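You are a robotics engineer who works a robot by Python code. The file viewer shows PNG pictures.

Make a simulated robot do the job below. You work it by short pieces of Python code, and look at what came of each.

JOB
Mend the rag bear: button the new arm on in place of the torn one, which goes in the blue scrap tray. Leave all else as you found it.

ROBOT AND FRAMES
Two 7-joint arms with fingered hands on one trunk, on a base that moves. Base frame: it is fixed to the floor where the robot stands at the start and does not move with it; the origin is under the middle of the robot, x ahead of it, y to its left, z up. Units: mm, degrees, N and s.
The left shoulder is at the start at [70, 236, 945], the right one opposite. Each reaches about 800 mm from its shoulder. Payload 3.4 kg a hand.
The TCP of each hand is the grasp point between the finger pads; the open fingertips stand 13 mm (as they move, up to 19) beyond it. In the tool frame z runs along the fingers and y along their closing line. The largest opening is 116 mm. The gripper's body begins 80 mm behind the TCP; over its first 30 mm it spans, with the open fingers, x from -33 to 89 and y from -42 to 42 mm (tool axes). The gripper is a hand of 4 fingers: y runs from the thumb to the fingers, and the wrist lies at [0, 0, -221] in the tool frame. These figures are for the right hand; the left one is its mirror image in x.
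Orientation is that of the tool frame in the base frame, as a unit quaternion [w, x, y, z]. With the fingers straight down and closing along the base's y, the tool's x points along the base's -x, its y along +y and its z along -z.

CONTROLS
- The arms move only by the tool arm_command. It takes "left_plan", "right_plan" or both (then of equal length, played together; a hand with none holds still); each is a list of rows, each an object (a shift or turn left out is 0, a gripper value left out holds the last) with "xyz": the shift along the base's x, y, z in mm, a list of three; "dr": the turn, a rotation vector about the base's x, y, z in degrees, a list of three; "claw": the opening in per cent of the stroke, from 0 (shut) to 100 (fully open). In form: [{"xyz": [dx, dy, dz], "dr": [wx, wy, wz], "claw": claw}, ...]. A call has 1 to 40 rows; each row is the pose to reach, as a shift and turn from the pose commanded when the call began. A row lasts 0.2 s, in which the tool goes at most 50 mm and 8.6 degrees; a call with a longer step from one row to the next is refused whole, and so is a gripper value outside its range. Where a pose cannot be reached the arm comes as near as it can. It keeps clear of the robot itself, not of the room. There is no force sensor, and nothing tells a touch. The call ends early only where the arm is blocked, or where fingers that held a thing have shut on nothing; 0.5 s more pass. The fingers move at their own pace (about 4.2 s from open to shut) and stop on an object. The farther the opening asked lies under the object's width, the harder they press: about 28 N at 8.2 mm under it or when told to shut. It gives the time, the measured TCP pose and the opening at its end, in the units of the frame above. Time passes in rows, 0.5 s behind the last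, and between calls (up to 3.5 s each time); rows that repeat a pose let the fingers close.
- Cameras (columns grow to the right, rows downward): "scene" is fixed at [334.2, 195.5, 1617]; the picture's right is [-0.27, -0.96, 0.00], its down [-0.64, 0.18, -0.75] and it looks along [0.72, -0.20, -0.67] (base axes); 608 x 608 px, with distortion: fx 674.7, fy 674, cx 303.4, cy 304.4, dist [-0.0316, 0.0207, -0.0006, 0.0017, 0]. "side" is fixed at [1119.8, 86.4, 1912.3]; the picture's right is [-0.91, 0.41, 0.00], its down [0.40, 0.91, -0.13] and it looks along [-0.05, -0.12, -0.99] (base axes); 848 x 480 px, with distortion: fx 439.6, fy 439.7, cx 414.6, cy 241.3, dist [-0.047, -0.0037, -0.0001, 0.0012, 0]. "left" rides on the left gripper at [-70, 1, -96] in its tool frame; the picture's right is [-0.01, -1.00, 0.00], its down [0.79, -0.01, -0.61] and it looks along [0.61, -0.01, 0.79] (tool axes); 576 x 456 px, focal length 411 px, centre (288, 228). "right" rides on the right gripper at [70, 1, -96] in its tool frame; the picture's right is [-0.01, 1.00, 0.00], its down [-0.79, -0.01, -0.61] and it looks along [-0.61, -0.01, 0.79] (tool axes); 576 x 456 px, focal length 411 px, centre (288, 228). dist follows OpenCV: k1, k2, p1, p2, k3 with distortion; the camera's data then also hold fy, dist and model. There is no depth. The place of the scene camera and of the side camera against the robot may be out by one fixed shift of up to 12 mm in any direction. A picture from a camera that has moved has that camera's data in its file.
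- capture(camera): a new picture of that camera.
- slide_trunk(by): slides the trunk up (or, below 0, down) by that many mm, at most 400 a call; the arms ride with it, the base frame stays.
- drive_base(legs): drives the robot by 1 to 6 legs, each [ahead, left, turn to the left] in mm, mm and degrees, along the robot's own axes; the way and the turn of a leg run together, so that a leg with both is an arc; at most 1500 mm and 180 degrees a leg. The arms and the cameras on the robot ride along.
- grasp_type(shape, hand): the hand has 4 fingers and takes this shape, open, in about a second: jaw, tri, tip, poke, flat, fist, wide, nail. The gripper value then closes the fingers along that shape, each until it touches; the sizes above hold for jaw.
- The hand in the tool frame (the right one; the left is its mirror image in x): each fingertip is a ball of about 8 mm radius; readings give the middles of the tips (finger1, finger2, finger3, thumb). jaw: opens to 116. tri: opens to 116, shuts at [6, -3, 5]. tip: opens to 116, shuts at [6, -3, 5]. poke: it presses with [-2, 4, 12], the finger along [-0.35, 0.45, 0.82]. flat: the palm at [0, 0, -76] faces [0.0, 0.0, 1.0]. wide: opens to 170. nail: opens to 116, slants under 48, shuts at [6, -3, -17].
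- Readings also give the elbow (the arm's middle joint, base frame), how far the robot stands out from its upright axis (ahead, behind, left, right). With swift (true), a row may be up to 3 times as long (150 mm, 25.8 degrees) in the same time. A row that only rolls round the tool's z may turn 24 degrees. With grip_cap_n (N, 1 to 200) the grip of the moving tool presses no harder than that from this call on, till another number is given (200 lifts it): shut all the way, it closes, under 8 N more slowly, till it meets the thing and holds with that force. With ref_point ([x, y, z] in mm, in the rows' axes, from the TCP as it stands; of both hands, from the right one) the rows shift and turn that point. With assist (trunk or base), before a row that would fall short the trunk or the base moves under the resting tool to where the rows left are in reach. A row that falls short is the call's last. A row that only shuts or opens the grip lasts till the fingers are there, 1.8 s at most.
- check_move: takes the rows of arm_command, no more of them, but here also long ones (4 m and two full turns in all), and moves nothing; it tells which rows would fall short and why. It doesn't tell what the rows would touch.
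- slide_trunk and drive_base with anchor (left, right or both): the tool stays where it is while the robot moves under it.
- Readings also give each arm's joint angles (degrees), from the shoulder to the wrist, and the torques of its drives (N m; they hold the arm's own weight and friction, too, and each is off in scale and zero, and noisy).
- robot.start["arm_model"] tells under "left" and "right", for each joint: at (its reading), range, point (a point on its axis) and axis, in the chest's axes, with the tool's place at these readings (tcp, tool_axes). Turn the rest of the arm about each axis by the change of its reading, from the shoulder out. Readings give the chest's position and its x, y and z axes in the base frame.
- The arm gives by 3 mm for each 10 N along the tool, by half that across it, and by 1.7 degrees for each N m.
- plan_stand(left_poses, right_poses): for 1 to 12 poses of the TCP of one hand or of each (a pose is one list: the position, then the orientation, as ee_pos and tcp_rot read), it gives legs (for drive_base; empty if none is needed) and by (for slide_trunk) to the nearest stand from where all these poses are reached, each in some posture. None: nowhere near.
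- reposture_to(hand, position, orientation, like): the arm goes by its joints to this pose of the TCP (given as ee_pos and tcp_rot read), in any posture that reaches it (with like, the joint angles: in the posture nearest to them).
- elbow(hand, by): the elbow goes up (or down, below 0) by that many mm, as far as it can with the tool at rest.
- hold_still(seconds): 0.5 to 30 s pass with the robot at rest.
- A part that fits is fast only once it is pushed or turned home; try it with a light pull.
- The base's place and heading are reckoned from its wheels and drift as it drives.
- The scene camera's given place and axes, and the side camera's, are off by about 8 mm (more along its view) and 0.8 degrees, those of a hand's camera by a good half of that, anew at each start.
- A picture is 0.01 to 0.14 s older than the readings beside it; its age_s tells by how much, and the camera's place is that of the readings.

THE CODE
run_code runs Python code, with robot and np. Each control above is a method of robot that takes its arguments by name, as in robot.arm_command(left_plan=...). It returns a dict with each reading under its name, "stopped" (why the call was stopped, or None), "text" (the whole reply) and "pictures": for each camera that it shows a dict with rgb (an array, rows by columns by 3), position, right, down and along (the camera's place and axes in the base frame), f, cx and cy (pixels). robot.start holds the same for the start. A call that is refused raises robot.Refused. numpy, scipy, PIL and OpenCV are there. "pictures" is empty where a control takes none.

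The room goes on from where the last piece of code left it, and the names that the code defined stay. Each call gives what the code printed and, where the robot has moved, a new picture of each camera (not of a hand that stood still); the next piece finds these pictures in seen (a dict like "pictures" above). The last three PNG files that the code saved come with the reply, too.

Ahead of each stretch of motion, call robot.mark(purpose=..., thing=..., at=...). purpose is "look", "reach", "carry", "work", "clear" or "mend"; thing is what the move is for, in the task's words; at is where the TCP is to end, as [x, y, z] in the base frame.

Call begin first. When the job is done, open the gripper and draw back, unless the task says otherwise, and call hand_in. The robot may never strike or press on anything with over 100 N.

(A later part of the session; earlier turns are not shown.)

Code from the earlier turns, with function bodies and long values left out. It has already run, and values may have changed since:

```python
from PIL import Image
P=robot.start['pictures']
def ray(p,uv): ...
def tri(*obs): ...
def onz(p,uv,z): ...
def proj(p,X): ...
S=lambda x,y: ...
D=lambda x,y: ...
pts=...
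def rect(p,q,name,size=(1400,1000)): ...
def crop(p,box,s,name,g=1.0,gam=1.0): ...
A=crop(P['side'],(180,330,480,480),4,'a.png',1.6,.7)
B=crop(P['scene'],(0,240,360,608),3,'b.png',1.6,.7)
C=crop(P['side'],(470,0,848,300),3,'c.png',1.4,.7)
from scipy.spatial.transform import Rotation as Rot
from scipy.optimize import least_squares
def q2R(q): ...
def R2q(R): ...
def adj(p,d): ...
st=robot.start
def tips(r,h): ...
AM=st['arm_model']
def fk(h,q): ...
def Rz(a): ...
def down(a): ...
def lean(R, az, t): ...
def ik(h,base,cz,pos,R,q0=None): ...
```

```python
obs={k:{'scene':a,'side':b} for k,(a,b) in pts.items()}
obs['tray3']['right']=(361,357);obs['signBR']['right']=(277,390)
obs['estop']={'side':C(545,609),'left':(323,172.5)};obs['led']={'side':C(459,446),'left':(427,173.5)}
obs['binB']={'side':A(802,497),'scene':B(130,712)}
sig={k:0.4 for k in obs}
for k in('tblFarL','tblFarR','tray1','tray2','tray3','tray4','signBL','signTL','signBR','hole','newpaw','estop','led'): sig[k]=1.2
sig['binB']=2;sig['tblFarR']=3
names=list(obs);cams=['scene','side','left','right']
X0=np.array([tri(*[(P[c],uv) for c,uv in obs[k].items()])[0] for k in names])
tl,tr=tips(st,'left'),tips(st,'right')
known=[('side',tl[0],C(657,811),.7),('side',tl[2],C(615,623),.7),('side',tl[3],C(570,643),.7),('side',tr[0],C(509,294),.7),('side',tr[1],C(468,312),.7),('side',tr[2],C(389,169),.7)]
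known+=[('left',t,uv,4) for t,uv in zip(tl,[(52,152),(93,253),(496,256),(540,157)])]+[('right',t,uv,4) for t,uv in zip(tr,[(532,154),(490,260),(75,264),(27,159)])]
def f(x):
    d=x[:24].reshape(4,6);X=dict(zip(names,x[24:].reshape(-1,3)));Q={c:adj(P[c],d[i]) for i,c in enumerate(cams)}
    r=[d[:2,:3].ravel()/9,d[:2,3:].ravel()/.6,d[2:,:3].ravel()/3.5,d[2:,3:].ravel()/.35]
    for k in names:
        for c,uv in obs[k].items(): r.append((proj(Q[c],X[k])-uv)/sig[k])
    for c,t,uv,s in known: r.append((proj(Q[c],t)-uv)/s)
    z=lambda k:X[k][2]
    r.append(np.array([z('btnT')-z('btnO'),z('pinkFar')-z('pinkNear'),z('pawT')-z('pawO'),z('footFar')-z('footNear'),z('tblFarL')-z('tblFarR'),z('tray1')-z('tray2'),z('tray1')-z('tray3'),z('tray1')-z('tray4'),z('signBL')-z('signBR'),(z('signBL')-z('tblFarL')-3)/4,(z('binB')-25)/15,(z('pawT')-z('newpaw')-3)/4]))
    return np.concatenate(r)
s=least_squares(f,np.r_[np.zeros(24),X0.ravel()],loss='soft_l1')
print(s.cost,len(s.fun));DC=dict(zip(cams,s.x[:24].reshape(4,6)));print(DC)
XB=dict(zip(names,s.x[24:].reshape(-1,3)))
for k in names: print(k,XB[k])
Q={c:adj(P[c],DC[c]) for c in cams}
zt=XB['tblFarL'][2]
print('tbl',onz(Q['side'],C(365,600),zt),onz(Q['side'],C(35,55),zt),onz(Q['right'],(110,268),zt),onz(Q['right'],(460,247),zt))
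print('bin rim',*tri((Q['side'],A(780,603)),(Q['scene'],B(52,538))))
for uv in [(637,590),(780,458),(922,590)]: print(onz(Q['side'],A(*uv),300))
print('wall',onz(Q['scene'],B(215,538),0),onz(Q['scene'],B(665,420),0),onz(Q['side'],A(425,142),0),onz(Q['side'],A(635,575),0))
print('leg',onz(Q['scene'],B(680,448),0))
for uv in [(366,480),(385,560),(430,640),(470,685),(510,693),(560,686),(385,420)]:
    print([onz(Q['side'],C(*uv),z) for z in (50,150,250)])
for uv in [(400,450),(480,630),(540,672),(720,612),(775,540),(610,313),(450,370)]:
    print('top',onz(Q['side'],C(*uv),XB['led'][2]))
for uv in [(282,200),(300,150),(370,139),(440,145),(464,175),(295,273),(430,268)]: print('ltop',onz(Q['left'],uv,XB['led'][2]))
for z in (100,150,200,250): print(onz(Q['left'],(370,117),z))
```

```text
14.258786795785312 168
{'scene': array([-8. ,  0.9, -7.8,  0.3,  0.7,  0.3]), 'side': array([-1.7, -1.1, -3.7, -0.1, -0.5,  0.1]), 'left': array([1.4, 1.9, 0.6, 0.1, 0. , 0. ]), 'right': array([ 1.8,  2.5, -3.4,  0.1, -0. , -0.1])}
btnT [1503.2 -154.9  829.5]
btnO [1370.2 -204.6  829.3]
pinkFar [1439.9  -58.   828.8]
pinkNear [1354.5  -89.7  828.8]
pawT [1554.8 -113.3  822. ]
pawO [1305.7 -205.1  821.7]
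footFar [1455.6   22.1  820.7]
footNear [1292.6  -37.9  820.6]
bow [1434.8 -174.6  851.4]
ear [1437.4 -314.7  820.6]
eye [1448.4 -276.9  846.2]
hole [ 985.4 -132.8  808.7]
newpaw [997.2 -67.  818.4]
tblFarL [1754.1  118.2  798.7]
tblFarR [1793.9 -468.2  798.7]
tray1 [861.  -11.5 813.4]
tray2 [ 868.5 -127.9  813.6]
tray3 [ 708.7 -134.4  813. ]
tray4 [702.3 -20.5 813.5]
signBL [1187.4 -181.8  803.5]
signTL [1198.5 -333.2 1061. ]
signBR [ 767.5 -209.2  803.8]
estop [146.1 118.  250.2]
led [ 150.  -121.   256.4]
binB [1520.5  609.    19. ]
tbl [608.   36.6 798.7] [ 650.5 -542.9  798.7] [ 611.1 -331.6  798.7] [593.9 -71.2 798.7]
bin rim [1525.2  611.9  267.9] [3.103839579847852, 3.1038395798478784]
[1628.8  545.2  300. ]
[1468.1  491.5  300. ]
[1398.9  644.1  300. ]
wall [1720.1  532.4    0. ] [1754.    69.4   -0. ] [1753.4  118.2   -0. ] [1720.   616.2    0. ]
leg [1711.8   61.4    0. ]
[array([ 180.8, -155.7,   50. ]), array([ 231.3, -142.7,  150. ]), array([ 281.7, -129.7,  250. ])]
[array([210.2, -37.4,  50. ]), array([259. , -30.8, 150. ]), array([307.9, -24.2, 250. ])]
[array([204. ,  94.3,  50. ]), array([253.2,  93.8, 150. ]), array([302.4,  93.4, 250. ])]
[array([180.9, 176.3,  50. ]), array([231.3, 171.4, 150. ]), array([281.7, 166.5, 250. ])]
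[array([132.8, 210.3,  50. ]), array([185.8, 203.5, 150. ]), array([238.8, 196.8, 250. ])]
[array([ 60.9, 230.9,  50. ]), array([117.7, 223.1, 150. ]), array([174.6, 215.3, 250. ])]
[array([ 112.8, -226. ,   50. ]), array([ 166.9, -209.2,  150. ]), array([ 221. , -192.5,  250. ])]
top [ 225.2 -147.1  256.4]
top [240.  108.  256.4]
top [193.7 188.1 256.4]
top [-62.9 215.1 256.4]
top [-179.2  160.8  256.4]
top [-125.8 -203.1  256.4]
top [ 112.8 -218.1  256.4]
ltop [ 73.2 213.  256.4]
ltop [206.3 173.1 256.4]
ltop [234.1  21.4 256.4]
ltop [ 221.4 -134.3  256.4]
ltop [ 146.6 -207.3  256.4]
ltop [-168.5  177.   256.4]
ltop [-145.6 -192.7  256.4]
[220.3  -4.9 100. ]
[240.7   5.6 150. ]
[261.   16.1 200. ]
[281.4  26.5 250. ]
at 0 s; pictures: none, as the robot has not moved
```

```python
E=crop(P['side'],(640,340,848,480),6,'a.png',1.8,.6)
for uv in [(798,418),(803,416),(847,432),(836,440),(847,470)]:
    print(uv,[onz(Q['side'],uv,z) for z in (0,450,750,900)])
F=crop(P['left'],(0,0,576,456),2,'b.png',1.6,.7)
for uv in [(0,0),(288,0),(0,100),(150,100),(150,300),(0,200)]: print(uv,onz(Q['left'],uv,0))
```

```text
(798, 418) [array([-169.9, 1232.5,    0. ]), array([133.8, 962. , 450. ]), array([336.2, 781.7, 750. ]), array([437.4, 691.5, 900. ])]
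(803, 416) [array([-195.1, 1235.4,    0. ]), array([114.5, 964.2, 450. ]), array([320.9, 783.5, 750. ]), array([424.1, 693.1, 900. ])]
(847, 432) [array([-354.4, 1391.7,    0. ]), array([  -7.2, 1083.7,  450. ]), array([224.2, 878.3, 750. ]), array([340. , 775.6, 900. ])]
(836, 440) [array([-290.1, 1397.5,    0. ]), array([  41.9, 1088.1,  450. ]), array([263.2, 881.9, 750. ]), array([373.9, 778.7, 900. ])]
(847, 470) [array([-280.2, 1537.4,    0. ]), array([  49.5, 1195. ,  450. ]), array([269.3, 966.8, 750. ]), array([379.2, 852.6, 900. ])]
(0, 0) [456.1 876.    0. ]
(288, 0) [462.3 202.6   0. ]
(0, 100) [217.4 975.1   0. ]
(150, 100) [221.3 571.4   0. ]
(150, 300) [-561.4  723.7    0. ]
(0, 200) [-105.7 1109.3    0. ]
at 0 s; pictures: a.png, b.png
```

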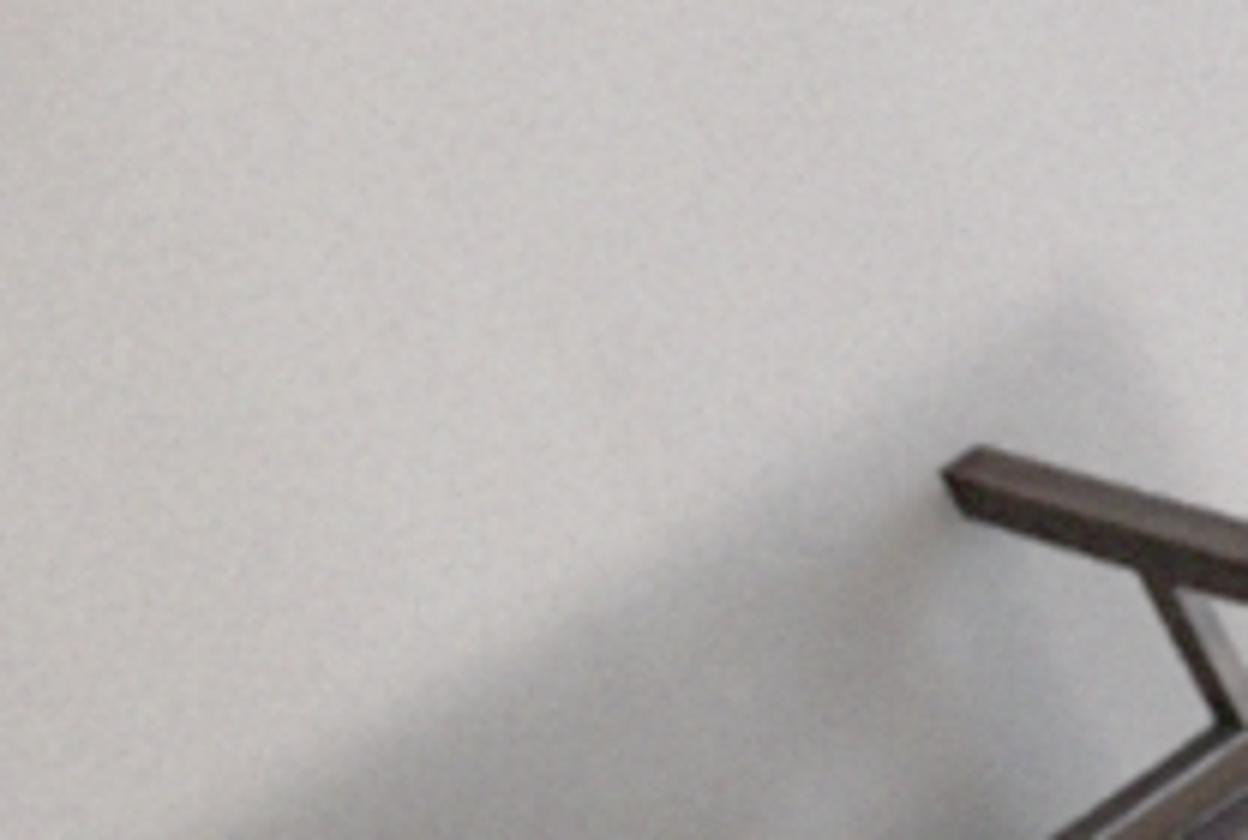

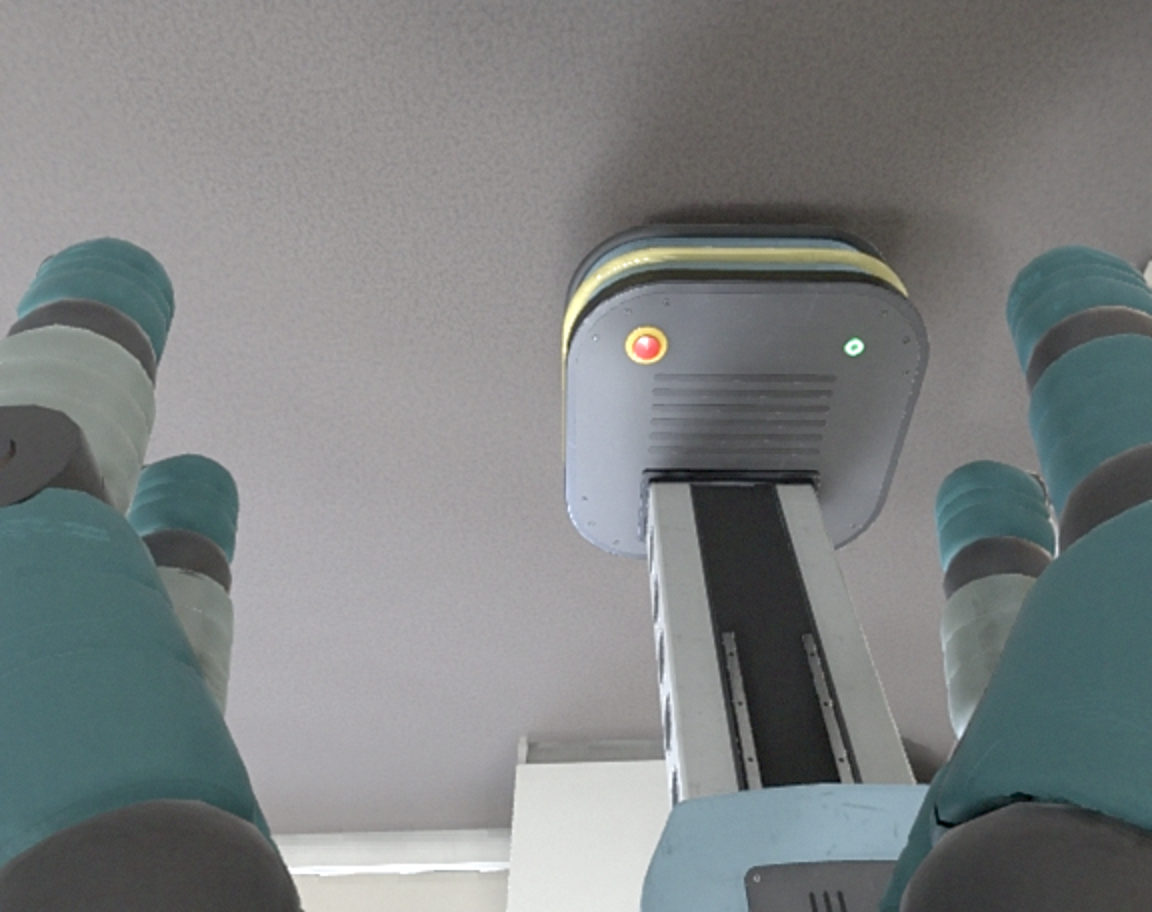

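```python
def leg_to(cur,tgt):
    d=(Rz(cur[2]).T@np.array([tgt[0]-cur[0],tgt[1]-cur[1],0]))[:2];th=np.radians(tgt[2]-cur[2])
    if abs(th)>1e-4:
        V=np.array([[np.sin(th),-(1-np.cos(th))],[1-np.cos(th),np.sin(th)]])/th;d=np.linalg.solve(V,d)
    return [float(d[0]),float(d[1]),float(tgt[2]-cur[2])]
def along(cur,leg,s):
    th=np.radians(leg[2]*s)+1e-9;V=np.array([[np.sin(th),-(1-np.cos(th))],[1-np.cos(th),np.sin(th)]])/th
    d=Rz(cur[2])[:2,:2]@V@np.array(leg[:2])*s;return np.array([cur[0]+d[0],cur[1]+d[1],cur[2]+leg[2]*s])
def bdist(b,p,r=110):
    l=np.abs((np.atleast_2d(p)-b[:2])@Rz(b[2])[:2,:2])-[265-r,240-r];return (np.linalg.norm(np.maximum(l,0),axis=1)-r).min()
edge=np.linspace([595,40],[1750,120],60)
cur=st['robot x, y, heading'];tg=(1130,395,-82);L=leg_to(cur,tg);print(L)
for s_ in np.linspace(0,1,15):
    b=along(cur,L,s_);print(b,round(bdist(b,edge)),round(bdist(b,[1520,608])-135))
for cz in(1045,1085):
    base=tg
    print(' L btn',*ik('left',base,cz,(1500,-154,830),down(40)))
    print(' L btn up',*ik('left',base,cz,(1500,-154,930),down(40)))
    print(' L limb',*ik('left',base,cz,(1535,-128,815),down(40)))
    for t in(30,35,40): print(' R belly',t,*ik('right',base,cz,(1415,-125,855),lean(down(140),140,t)))
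    for base in[(950,385,-95),(980,390,-100),(900,375,-86)]:
        print(base,' tray',*ik('left',base,cz,(790,-72,815),down(20)),'\n new',*ik('left',base,cz,(992,-95,815),down(80)),'\n post',*ik('left',base,cz,(1535,-128,815),down(40)),ik('left',base,cz,(1500,-154,830),down(40))[:2])
```

```text
[655.2247189671535, 1135.499877376757, -82.4]
[-4.  -0.2  0.4] 334 1206
[46.3 78.7 -5.5] 285 1126
[104.5 152.1 -11.4] 238 1044
[169.9 219.  -17.3] 194 959
[241.8 279.  -23.1] 154 873
[319.4 331.2 -29. ] 117 785
[402.  375.2 -34.9] 88 696
[488.7 410.5 -40.8] 76 608
[578.6 436.7 -46.7] 85 521
[670.6 453.6 -52.6] 96 436
[764.  461.  -58.5] 101 357
[857.5 458.7 -64.3] 98 287
[950.4 446.8 -70.2] 87 216
[1041.5  425.5  -76.1] 69 133
[1130.  395.  -82.] 44 41
 L btn [  94.8   36.6  -98.3   58.8  -83.9   87.5 -126.1] 0.0 [1545.   147.3 1061.5]
 L btn up [ 106.4   33.4 -101.    53.4  -77.9   96.8 -128.6] 0.0 [1531.9  146.3 1109.5]
 L limb [  93.    44.9  -97.3   65.9  -85.9   86.4 -127.2] 0.0 [1574.1  173.8 1053.6]
 R belly 30 [  90.7  -17.1  -91.2   48.3 -101.4   62.2  116.7] 0.0 [1047.6   60.3 1048.7]
 R belly 35 [  89.4  -12.3  -91.2   57.4 -108.    58.3  123.1] 0.0 [1027.4   49.3 1042.7]
 R belly 40 [  87.    -8.5  -90.4   64.5 -116.3   55.5  128.7] 0.0 [1010.8   42.1 1032.1]
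(950, 385, -95)  tray [ 93.2 -12.4 -97.1  55.7 -82.9  85.4 -87.4] 0.0 [1070.6   45.5 1057. ] 
 new [  98.4   28.6 -102.    94.2  -83.    81.7  -30.6] 0.0 [1263.4   37.7 1077. ] 
 post [  94.6   68.5 -100.7   45.3  -84.4   86.8 -158.5] 0.0 [1411.8  150.5 1050.5] (array([  92.4,   64.5,  -93.3,   45.9,  -88.6,   90.1, -153.6]), 0.0)
(980, 390, -100)  tray [ 92.7 -11.8 -96.9  52.4 -83.1  85.8 -86.2] 0.0 [1073.    39.8 1055.2] 
 new [  98.2   30.7 -101.9   95.2  -83.4   81.9  -26.8] 0.0 [1271.9   19.  1076. ] 
 post [  89.5   80.4  -91.4   59.5  -89.2   88.5 -151. ] 0.0 [1449.2  164.4 1044.1] (array([  94.5,   75.7,  -95.2,   59.5,  -88.7,   90.1, -146.2]), 0.0)
(900, 375, -86)  tray [ 93.6 -14.3 -96.9  59.6 -82.8  85.1 -90.6] 0.0 [1063.4   61.  1058.8] 
 new [  98.4   23.9 -102.1   91.2  -82.3   81.4  -38.2] 0.0 [1243.6   71.9 1078.3] 
 post [  88.7   46.5  -89.9   18.2  -90.    87.1 -172. ] 17.6 [1333.2  128.6 1041.3] (array([  90.7,   38.9,  -91.1,   11.4,  -89.5,   88.8, -171.5]), 15.2)
 L btn [  89.4   36.4  -96.4   58.3  -86.8   84.2 -126.2] 0.0 [1544.3  146.2 1080.5]
 L btn up [ 102.5   35.3 -101.1   56.8  -79.4   92.6 -127.2] 0.0 [1539.6  147.7 1132.4]
 L limb [  87.4   44.4  -95.3   64.9  -88.6   82.9 -127.5] 0.0 [1572.5  172.3 1073.4]
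 R belly 30 [  85.4  -17.4  -91.7   47.5 -106.    59.5  117. ] 0.0 [1048.8   61.9 1064.9]
 R belly 35 [  84.   -12.7  -91.9   56.3 -112.9   55.9  123.5] 0.0 [1028.9   51.5 1057.9]
 R belly 40 [  81.7   -8.9  -91.3   63.1 -121.1   53.   129.2] 0.0 [1012.4   45.2 1047.4]
(950, 385, -95)  tray [ 87.5 -12.8 -97.2  54.6 -88.   83.2 -87.6] 0.0 [1068.8   46.4 1071.2] 
 new [  92.2   28.4 -101.3   93.4  -88.5   79.7  -30.3] 0.0 [1262.2   35.4 1090.1] 
 post [  86.7   67.7  -97.1   43.9  -83.6   82.2 -159.1] 0.0 [1409.5  147.1 1074.5] (array([  85.7,   64.1,  -90.9,   45.2,  -88.1,   85.5, -153.9]), 0.0)
(980, 390, -100)  tray [ 87.  -12.3 -96.6  51.2 -88.4  83.6 -86.5] 0.0 [1071.2   41.1 1069.2] 
 new [  92.    30.5 -101.2   94.4  -88.9   79.9  -26.4] 0.0 [1270.6   16.9 1089.3] 
 post [  82.8   79.6  -91.3   58.4  -86.8   82.4 -151.4] 0.0 [1447.5  161.4 1075.1] (array([  89.8,   75.3,  -97.1,   59. ,  -86.4,   83.9, -146.5]), 0.0)
(900, 375, -86)  tray [ 87.3 -14.6 -96.9  58.6 -88.8  83.4 -90.7] 0.0 [1061.9   61.5 1070.8] 
 new [  92.3   23.7 -101.5   90.4  -87.8   79.5  -37.8] 0.0 [1242.8   69.5 1090.9] 
 post [  83.4   46.2  -87.3   18.   -90.    83.  -172. ] 19.2 [1332.2  128.8 1063. ] (array([  86.2,   38.8,  -92.2,   11.4,  -86.4,   84.5, -171.5]), 16.0)
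at 0 s; pictures: none, as the robot has not moved
```

```python
def show(r,hs=('left','right')):
    print('t',r['t'],'stopped',r['stopped'],'base',r['robot x, y, heading'],'chest',r['chest position'])
    for h in hs: print(h,r[h+'_ee_pos'],r[h+'_tcp_rot'],'w',r[h+'_grip_width'],'\n  q',r[h+'_joint angles'],'\n  tau',r[h+'_joint torques'],'\n  tips',r[h+'_fingertips'])
robot.mark(purpose='reach',thing='rag bear',at=[1404,-130,1100])
r=robot.slide_trunk(by=110);show(r,())
r=robot.drive_base(legs=[leg_to(r['robot x, y, heading'],(1122,395,-82))]);show(r);print(r['text'])
```

```text
t 1.9 stopped None base [-4.0, -0.2, 0.4] chest [3.6, 0.2, 1053.5]
t 8.6 stopped None base [1140.9, 394.5, -79.9] chest [1141.0, 390.7, 1053.9]
left [1433.9, -113.2, 1100.6] [0.0, 0.642, 0.766, 0.0] w 116.0 
  q [120.0, 21.9, -91.6, 48.7, -74.5, 115.3, -60.0] 
  tau [12.83, -0.61, 2.42, -1.89, -0.06, -0.11, 0.11] 
  tips [[-18.3, 66.6, 5.0], [19.1, 65.6, 5.0], [19.4, -65.7, 5.6], [-18.5, -66.1, 5.4]]
right [1026.7, -100.8, 1045.4] [0.0, 0.643, 0.766, 0.001] w 116.0 
  q [108.6, 41.6, -76.7, 89.3, -75.1, 115.3, 142.8] 
  tau [10.58, -1.24, 5.01, -1.15, -0.07, 0.02, -0.01] 
  tips [[18.8, 66.2, 5.3], [-19.0, 66.0, 4.9], [-19.4, -65.9, 4.5], [19.2, -65.9, 5.3]]
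t: 8.6
left_ee_pos: [1433.9, -113.2, 1100.6]
left_tcp_rot: [0.0, 0.642, 0.766, 0.0]
left_grip_width: 116.0
left_shape: jaw
left_fingertips: [[-18.3, 66.6, 5.0], [19.1, 65.6, 5.0], [19.4, -65.7, 5.6], [-18.5, -66.1, 5.4]]
left_joint angles: [120.0, 21.9, -91.6, 48.7, -74.5, 115.3, -60.0]
left_joint torques: [12.83, -0.61, 2.42, -1.89, -0.06, -0.11, 0.11]
left_elbow: [1501.2, 152.1, 1186.0]
right_ee_pos: [1026.7, -100.8, 1045.4]
right_tcp_rot: [0.0, 0.643, 0.766, 0.001]
right_grip_width: 116.0
right_shape: jaw
right_fingertips: [[18.8, 66.2, 5.3], [-19.0, 66.0, 4.9], [-19.4, -65.9, 4.5], [19.2, -65.9, 5.3]]
right_joint angles: [108.6, 41.6, -76.7, 89.3, -75.1, 115.3, 142.8]
right_joint torques: [10.58, -1.24, 5.01, -1.15, -0.07, 0.02, -0.01]
right_elbow: [799.8, 49.3, 1133.0]
trunk travel left (down, up): [-561.0, 379.0]
robot x, y, heading: [1140.9, 394.5, -79.9]
stands out: [647.0, 263.0, 373.0, 469.0]
chest position: [1141.0, 390.7, 1053.9]
chest axes: [[0.1743, -0.9847, -0.0027], [0.9847, 0.1743, 0.0006], [-0.0002, -0.0028, 1.0]]
cut short: leg 1
at 9 s; pictures: scene, right, left, side
```

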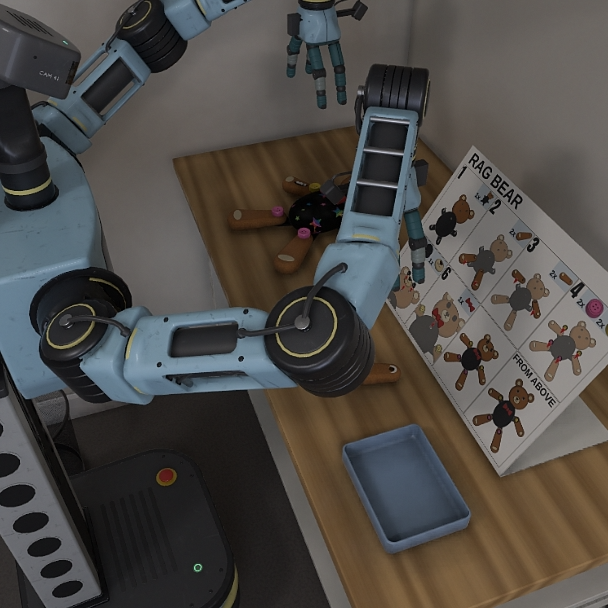

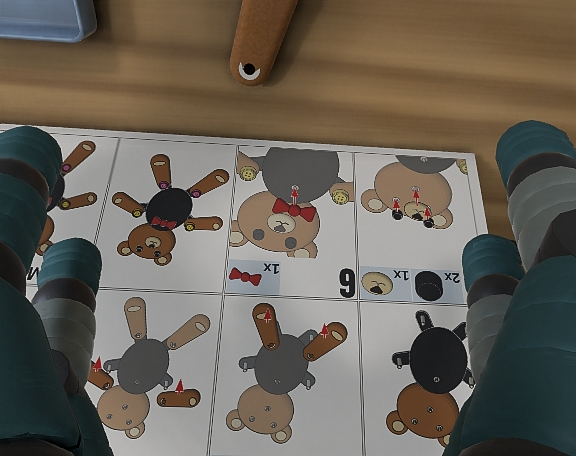

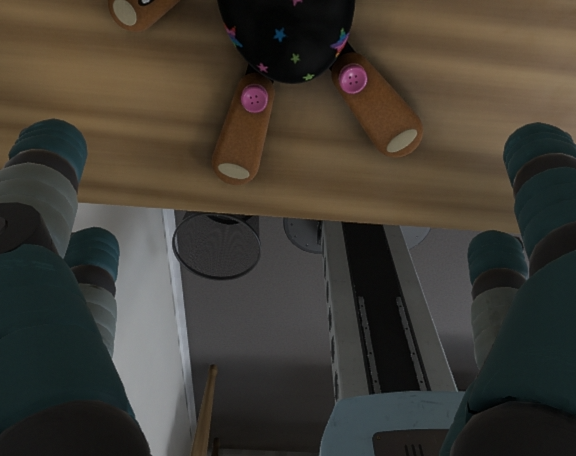

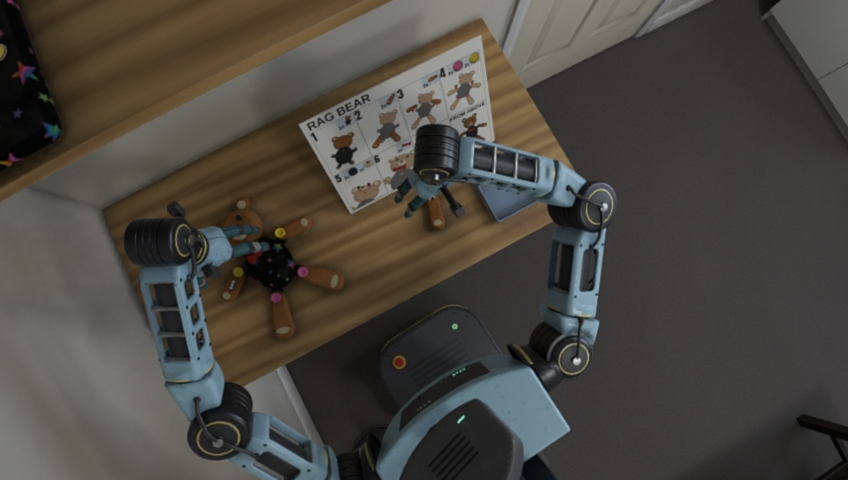

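```python
V1=dict(seen);r1=r
def sbs(ps,box,s,name,g=1.6,gam=.7):
    ims=[]
    for p in ps:
        crop(p,box,s,'/tmp/t.png',g,gam);ims.append(np.array(Image.open('/tmp/t.png')))
    Image.fromarray(np.hstack(ims)).save(name)
sbs([P['side'],V1['side']],(330,400,430,480),7,'a.png')
sbs([P['scene'],V1['scene']],(0,370,130,530),5,'b.png')
Image.fromarray(np.asarray(V1['right']['rgb'])).crop((80,290,480,456)).rotate(180).resize((1600,664),Image.BICUBIC).save('c.png')
```

```text
at 9 s; pictures: t.png, b.png, c.png
```

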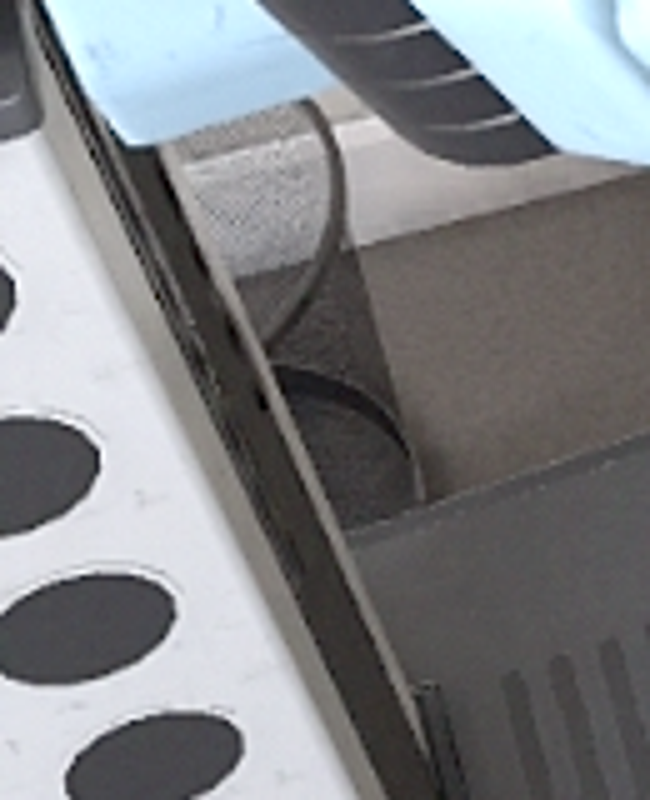

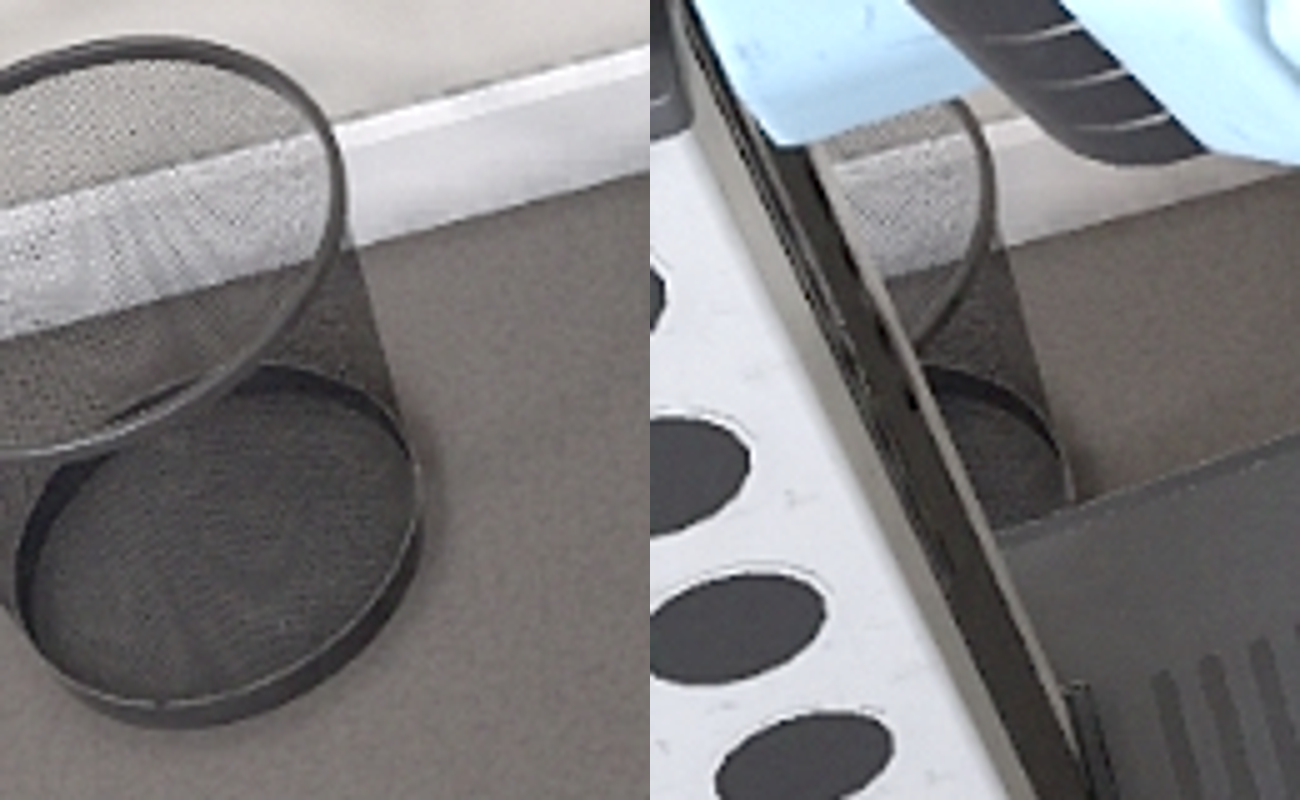

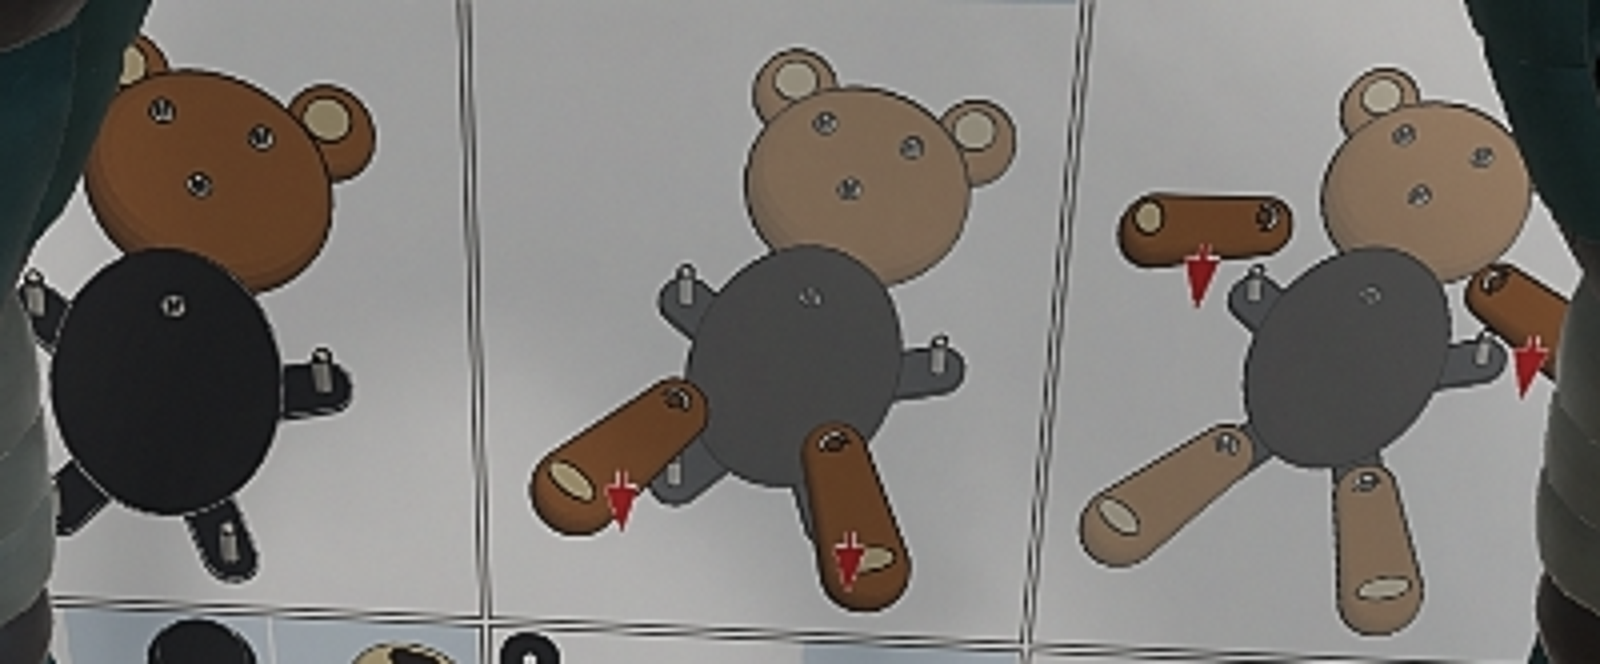

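```python
p=V1['left']
for k,uv in dict(pinkFar=(254.5,98.5),pinkNear=(353.3,79.5),pawT=(124.5,11),footFar=(233,171.5),footNear=(402,141)).items():
    print(k,XB[k],[onz(p,uv,XB[k][2]+dz) for dz in(0,15)])
print('hole',XB['hole'],onz(V1['right'],(249,70),815),'tray2',XB['tray2'],onz(V1['right'],(82,43),813),'signBL',XB['signBL'],onz(V1['right'],(474,152),803))
print('edge',onz(p,(80,202),800),onz(p,(500,232),800))
robot.mark(purpose='reach',thing='yellow button of the torn arm',at=[1505,-155,830])
r=robot.grasp_type(shape='tri',hand='left');show(r,('left',))
```

```text
pinkFar [1439.9  -58.   828.8] [array([1452.2,  -45. ,  828.8]), array([1452. ,  -50.6,  843.8])]
pinkNear [1354.5  -89.7  828.8] [array([1368.9,  -77.8,  828.8]), array([1372. ,  -82. ,  843.8])]
pawT [1554.8 -113.3  822. ] [array([1566.4,  -95. ,  822. ]), array([1561.6,  -98.5,  837. ])]
footFar [1455.6   22.1  820.7] [array([1464. ,   38.6,  820.7]), array([1463.3,   29.8,  835.7])]
footNear [1292.6  -37.9  820.6] [array([1303.1,  -26.3,  820.6]), array([1308.8,  -32.5,  835.6])]
hole [ 985.4 -132.8  808.7] [1001.9 -131.3  815. ] tray2 [ 868.5 -127.9  813.6] [ 876.5 -132.9  813. ] signBL [1187.4 -181.8  803.5] [1210.7 -173.3  803. ]
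edge [1635.1  123.4  800. ] [1135.5   75.1  800. ]
t 9.5 stopped None base [1140.9, 394.6, -79.9] chest [1141.4, 390.3, 1053.9]
left [1434.2, -114.4, 1099.3] [-0.001, 0.642, 0.766, 0.001] w 116.0 
  q [120.0, 21.8, -91.6, 48.7, -74.5, 115.2, -60.0] 
  tau [13.66, -0.85, 2.51, -1.52, 0.03, -0.07, 0.08] 
  tips [[-18.3, 66.6, 5.0], [19.1, 65.6, 5.0], [19.4, -65.7, 5.6], [-18.5, -66.1, 5.4]]
at 10 s; pictures: scene, side
```

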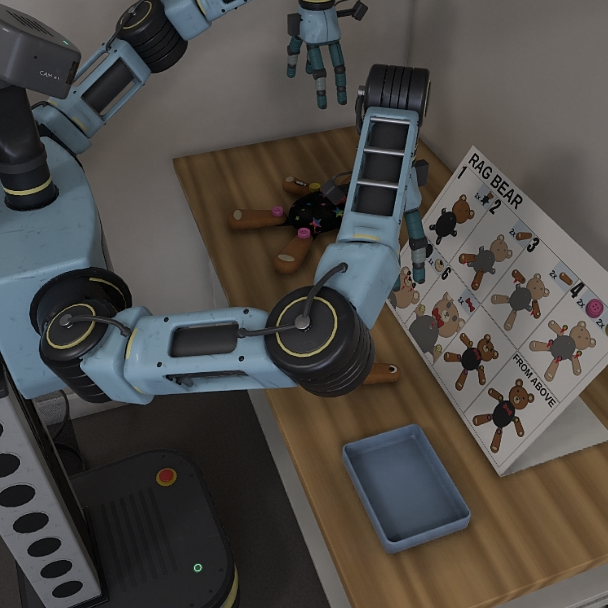

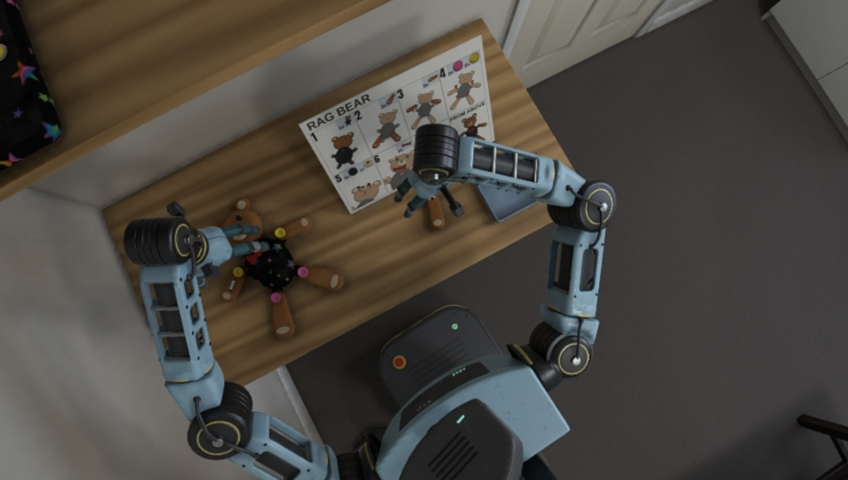

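```python
cmd={h:[np.array(r[h+'_ee_pos'],float),q2R(r[h+'_tcp_rot'])] for h in('left','right')}
def ease(n,k=0.2):
    t=np.linspace(0,1,2001);v=np.minimum(1,np.minimum(t,1-t)/k+0.25);s=np.cumsum(v);s=(s-s[0])/(s[-1]-s[0]);return np.interp(np.arange(1,n+1)/n,t,s)
def curve(p0,via,p1):
    # Bezier through control points, by arc length
    Cp=np.array([p0]+list(via)+[p1],float);t=np.linspace(0,1,400)[:,None];W=[np.tile(c,(400,1)) for c in Cp]
    while len(W)>1: W=[(1-t)*a+t*b for a,b in zip(W[:-1],W[1:])]
    X=W[0];L=np.r_[0,np.cumsum(np.linalg.norm(np.diff(X,axis=0),axis=1))]
    return lambda s:np.array([np.interp(s*L[-1],L,X[:,i]) for i in range(3)]) if L[-1]>1e-6 else X[0]
def path(h,pos,R=None,n=10,claw=None,via=(),start=None,rs=(0,1)):
    p0,R0=start or cmd[h];R=R0 if R is None else R;c=curve(p0,via,pos);rv=Rot.from_matrix(R@R0.T).as_rotvec()
    return [(c(s),Rot.from_rotvec(rv*np.clip((s-rs[0])/(rs[1]-rs[0]),0,1)).as_matrix()@R0,claw) for s in ease(n)]
def rows(h,pl):
    p0,R0=cmd[h];out=[]
    for p,R,c in pl:
        d={'xyz':[float(v) for v in np.array(p)-p0],'dr':[float(v) for v in np.degrees(Rot.from_matrix(R@R0.T).as_rotvec())]}
        if c is not None:d['claw']=float(c)
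        out.append(d)
    return out
LOG=[]
def go(left=None,right=None,check=False,**kw):
    pl={h:v for h,v in(('left',left),('right',right)) if v}
    a={h+'_plan':rows(h,v) for h,v in pl.items()}
    if check:
        for h,v in pl.items():
            w=[tuple(cmd[h])]+v
            print(h,'max step',max(np.linalg.norm(np.array(x[0])-y[0]) for x,y in zip(w[:-1],w[1:])),max(np.degrees(Rot.from_matrix(x[1]@y[1].T).magnitude()) for x,y in zip(w[:-1],w[1:])))
        print(robot.check_move(**a)['text']);return
    r=robot.arm_command(**a,**kw)
    for h,v in pl.items(): cmd[h]=[np.array(v[-1][0],float),v[-1][1]]
    show(r,pl.keys());LOG.append((r,{h:(cmd[h][0].copy(),cmd[h][1].copy()) for h in cmd}))
    for h in cmd: print(h,'err',np.array(r[h+'_ee_pos'])-cmd[h][0],np.round(np.degrees(Rot.from_matrix(q2R(r[h+'_tcp_rot'])@cmd[h][1].T).as_rotvec()),2).tolist())
    ex=r['text'].split('chest axes')[1].split('\n')[1:]
    if ex: print(ex)
    return r
Rr=lean(down(250),160,35);b=r['robot x, y, heading']
print(ik('right',b,1054,(1428,-118,855),Rr))
pL=path('left',(1515,-141,935),down(40),24,claw=38)
pR=path('right',(1372,-98,940),Rr,24,claw=0)
go(pL,pR,check=True)
```

```text
(array([ 87.1,  -5.9, -89.5,  58.8, -96.1,  54.4,   5.9]), 0.0, array([1023.4,   32.6, 1041.8]))
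left max step 8.686167968979422 2.820004627587616
right max step 16.902106141051217 7.111209464546877
every row is in reach
left fingertips at the last pose, as now bent (base frame): [[1542.0, -202.0, 931.0], [1572.0, -177.0, 931.0], [1487.0, -76.0, 931.0], [1458.0, -100.0, 931.0]]
right fingertips at the last pose, as now bent (base frame): [[1318.0, -97.0, 898.0], [1331.0, -61.0, 898.0], [1432.0, -98.0, 974.0], [1419.0, -134.0, 974.0]]
at 10 s; pictures: scene, side
```

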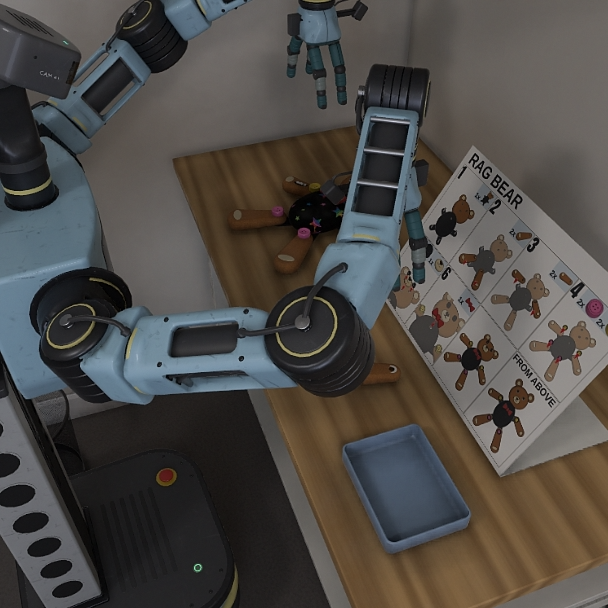

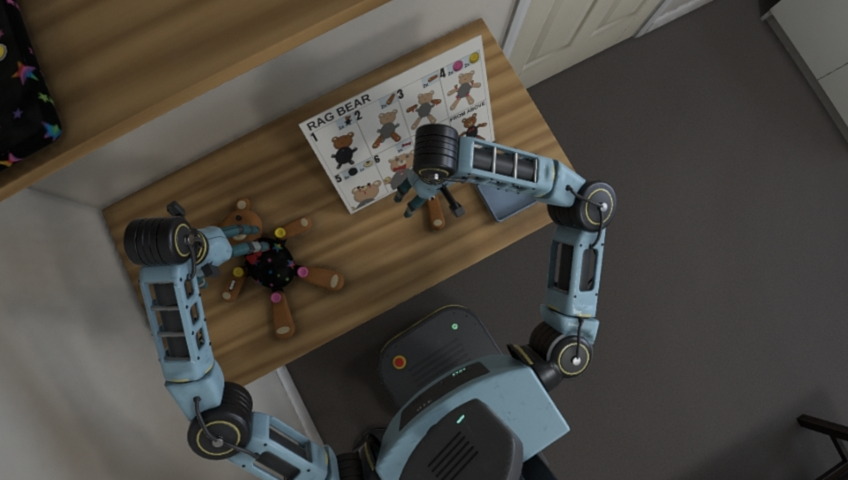

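```python
pL=path('left',(1515,-141,930),down(40),22,claw=38)
pR=path('right',(1365,-97,945),Rr,22,claw=0)
robot.mark(purpose='reach',thing='yellow button of the torn arm; other hand to steady the bear',at=[1515,-141,930])
r=go(pL,pR);r2=r
```

```text
t 15.3 stopped None base [1140.9, 394.6, -79.9] chest [1142.6, 390.8, 1054.0]
left [1513.5, -138.7, 931.3] [0.003, 0.939, 0.344, -0.001] w 43.0 
  q [106.3, 35.9, -99.9, 60.9, -78.6, 95.7, -125.4] 
  tau [14.41, -1.08, 3.75, -1.77, 0.05, -0.05, 0.19] 
  tips [[-19.8, 29.9, 4.9], [19.4, 30.2, 5.5], [18.4, -30.3, 5.2], [-18.4, -29.6, 5.1]]
right [1366.0, -97.1, 943.8] [0.172, -0.545, 0.782, -0.247] w 0.0 
  q [96.6, 10.2, -85.0, 83.0, -93.4, 62.7, 15.3] 
  tau [13.32, 1.03, 6.51, -0.36, -0.22, -0.36, 0.07] 
  tips [[18.9, 8.1, 3.4], [-20.0, 7.7, 4.7], [-19.1, -6.1, 3.8], [19.0, -4.7, 3.6]]
left err [-1.5  2.3  1.3] [-0.36, -0.01, 0.24]
right err [ 1.  -0.1 -1.2] [-0.03, -0.04, -0.26]
at 15 s; pictures: scene, right, left, side
```

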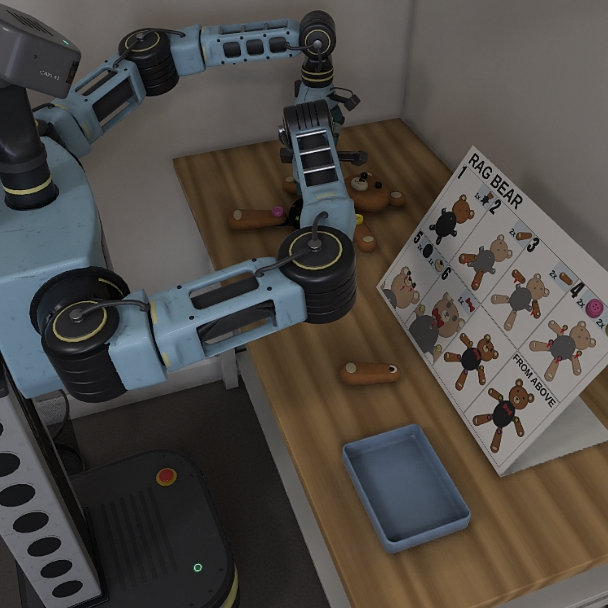

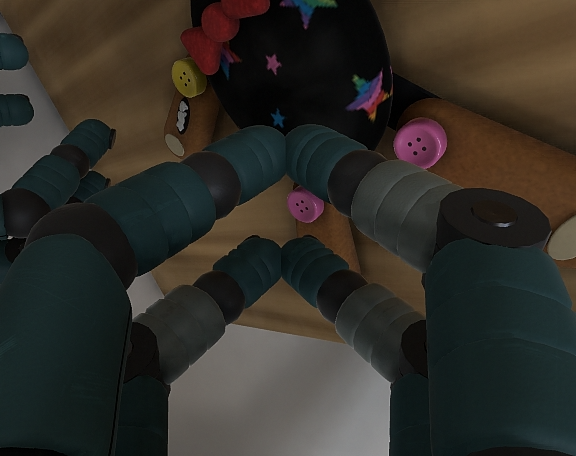

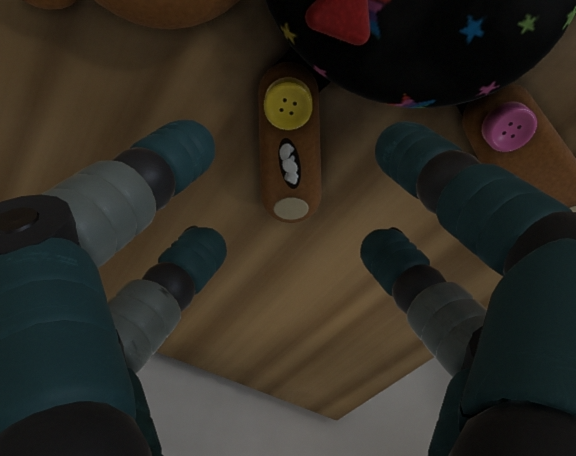

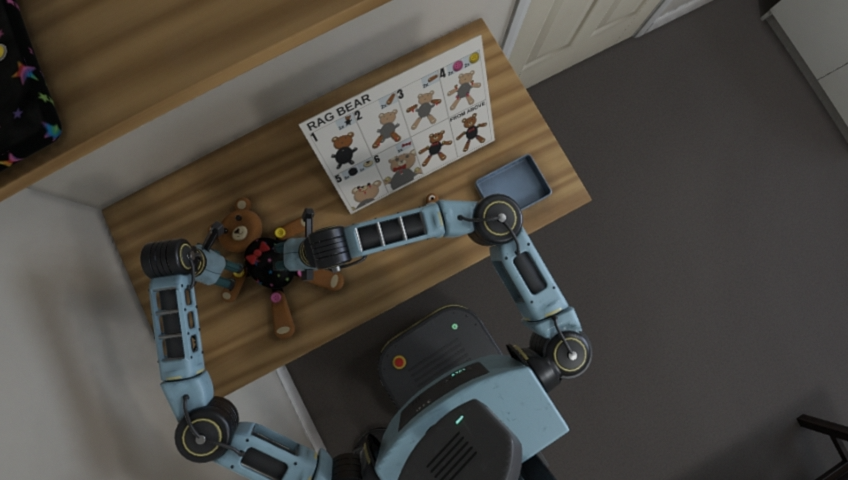

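```python
V2=dict(seen)
A=crop(V2['left'],(230,40,350,240),7,'a.png',1.7,.7)
B=crop(V2['right'],(150,0,450,230),5,'b.png',1.7,.7)
C=crop(V2['left'],(376,0,576,170),6,'c.png',1.7,.7)
```

```text
at 15 s; pictures: a.png, b.png, c.png
```

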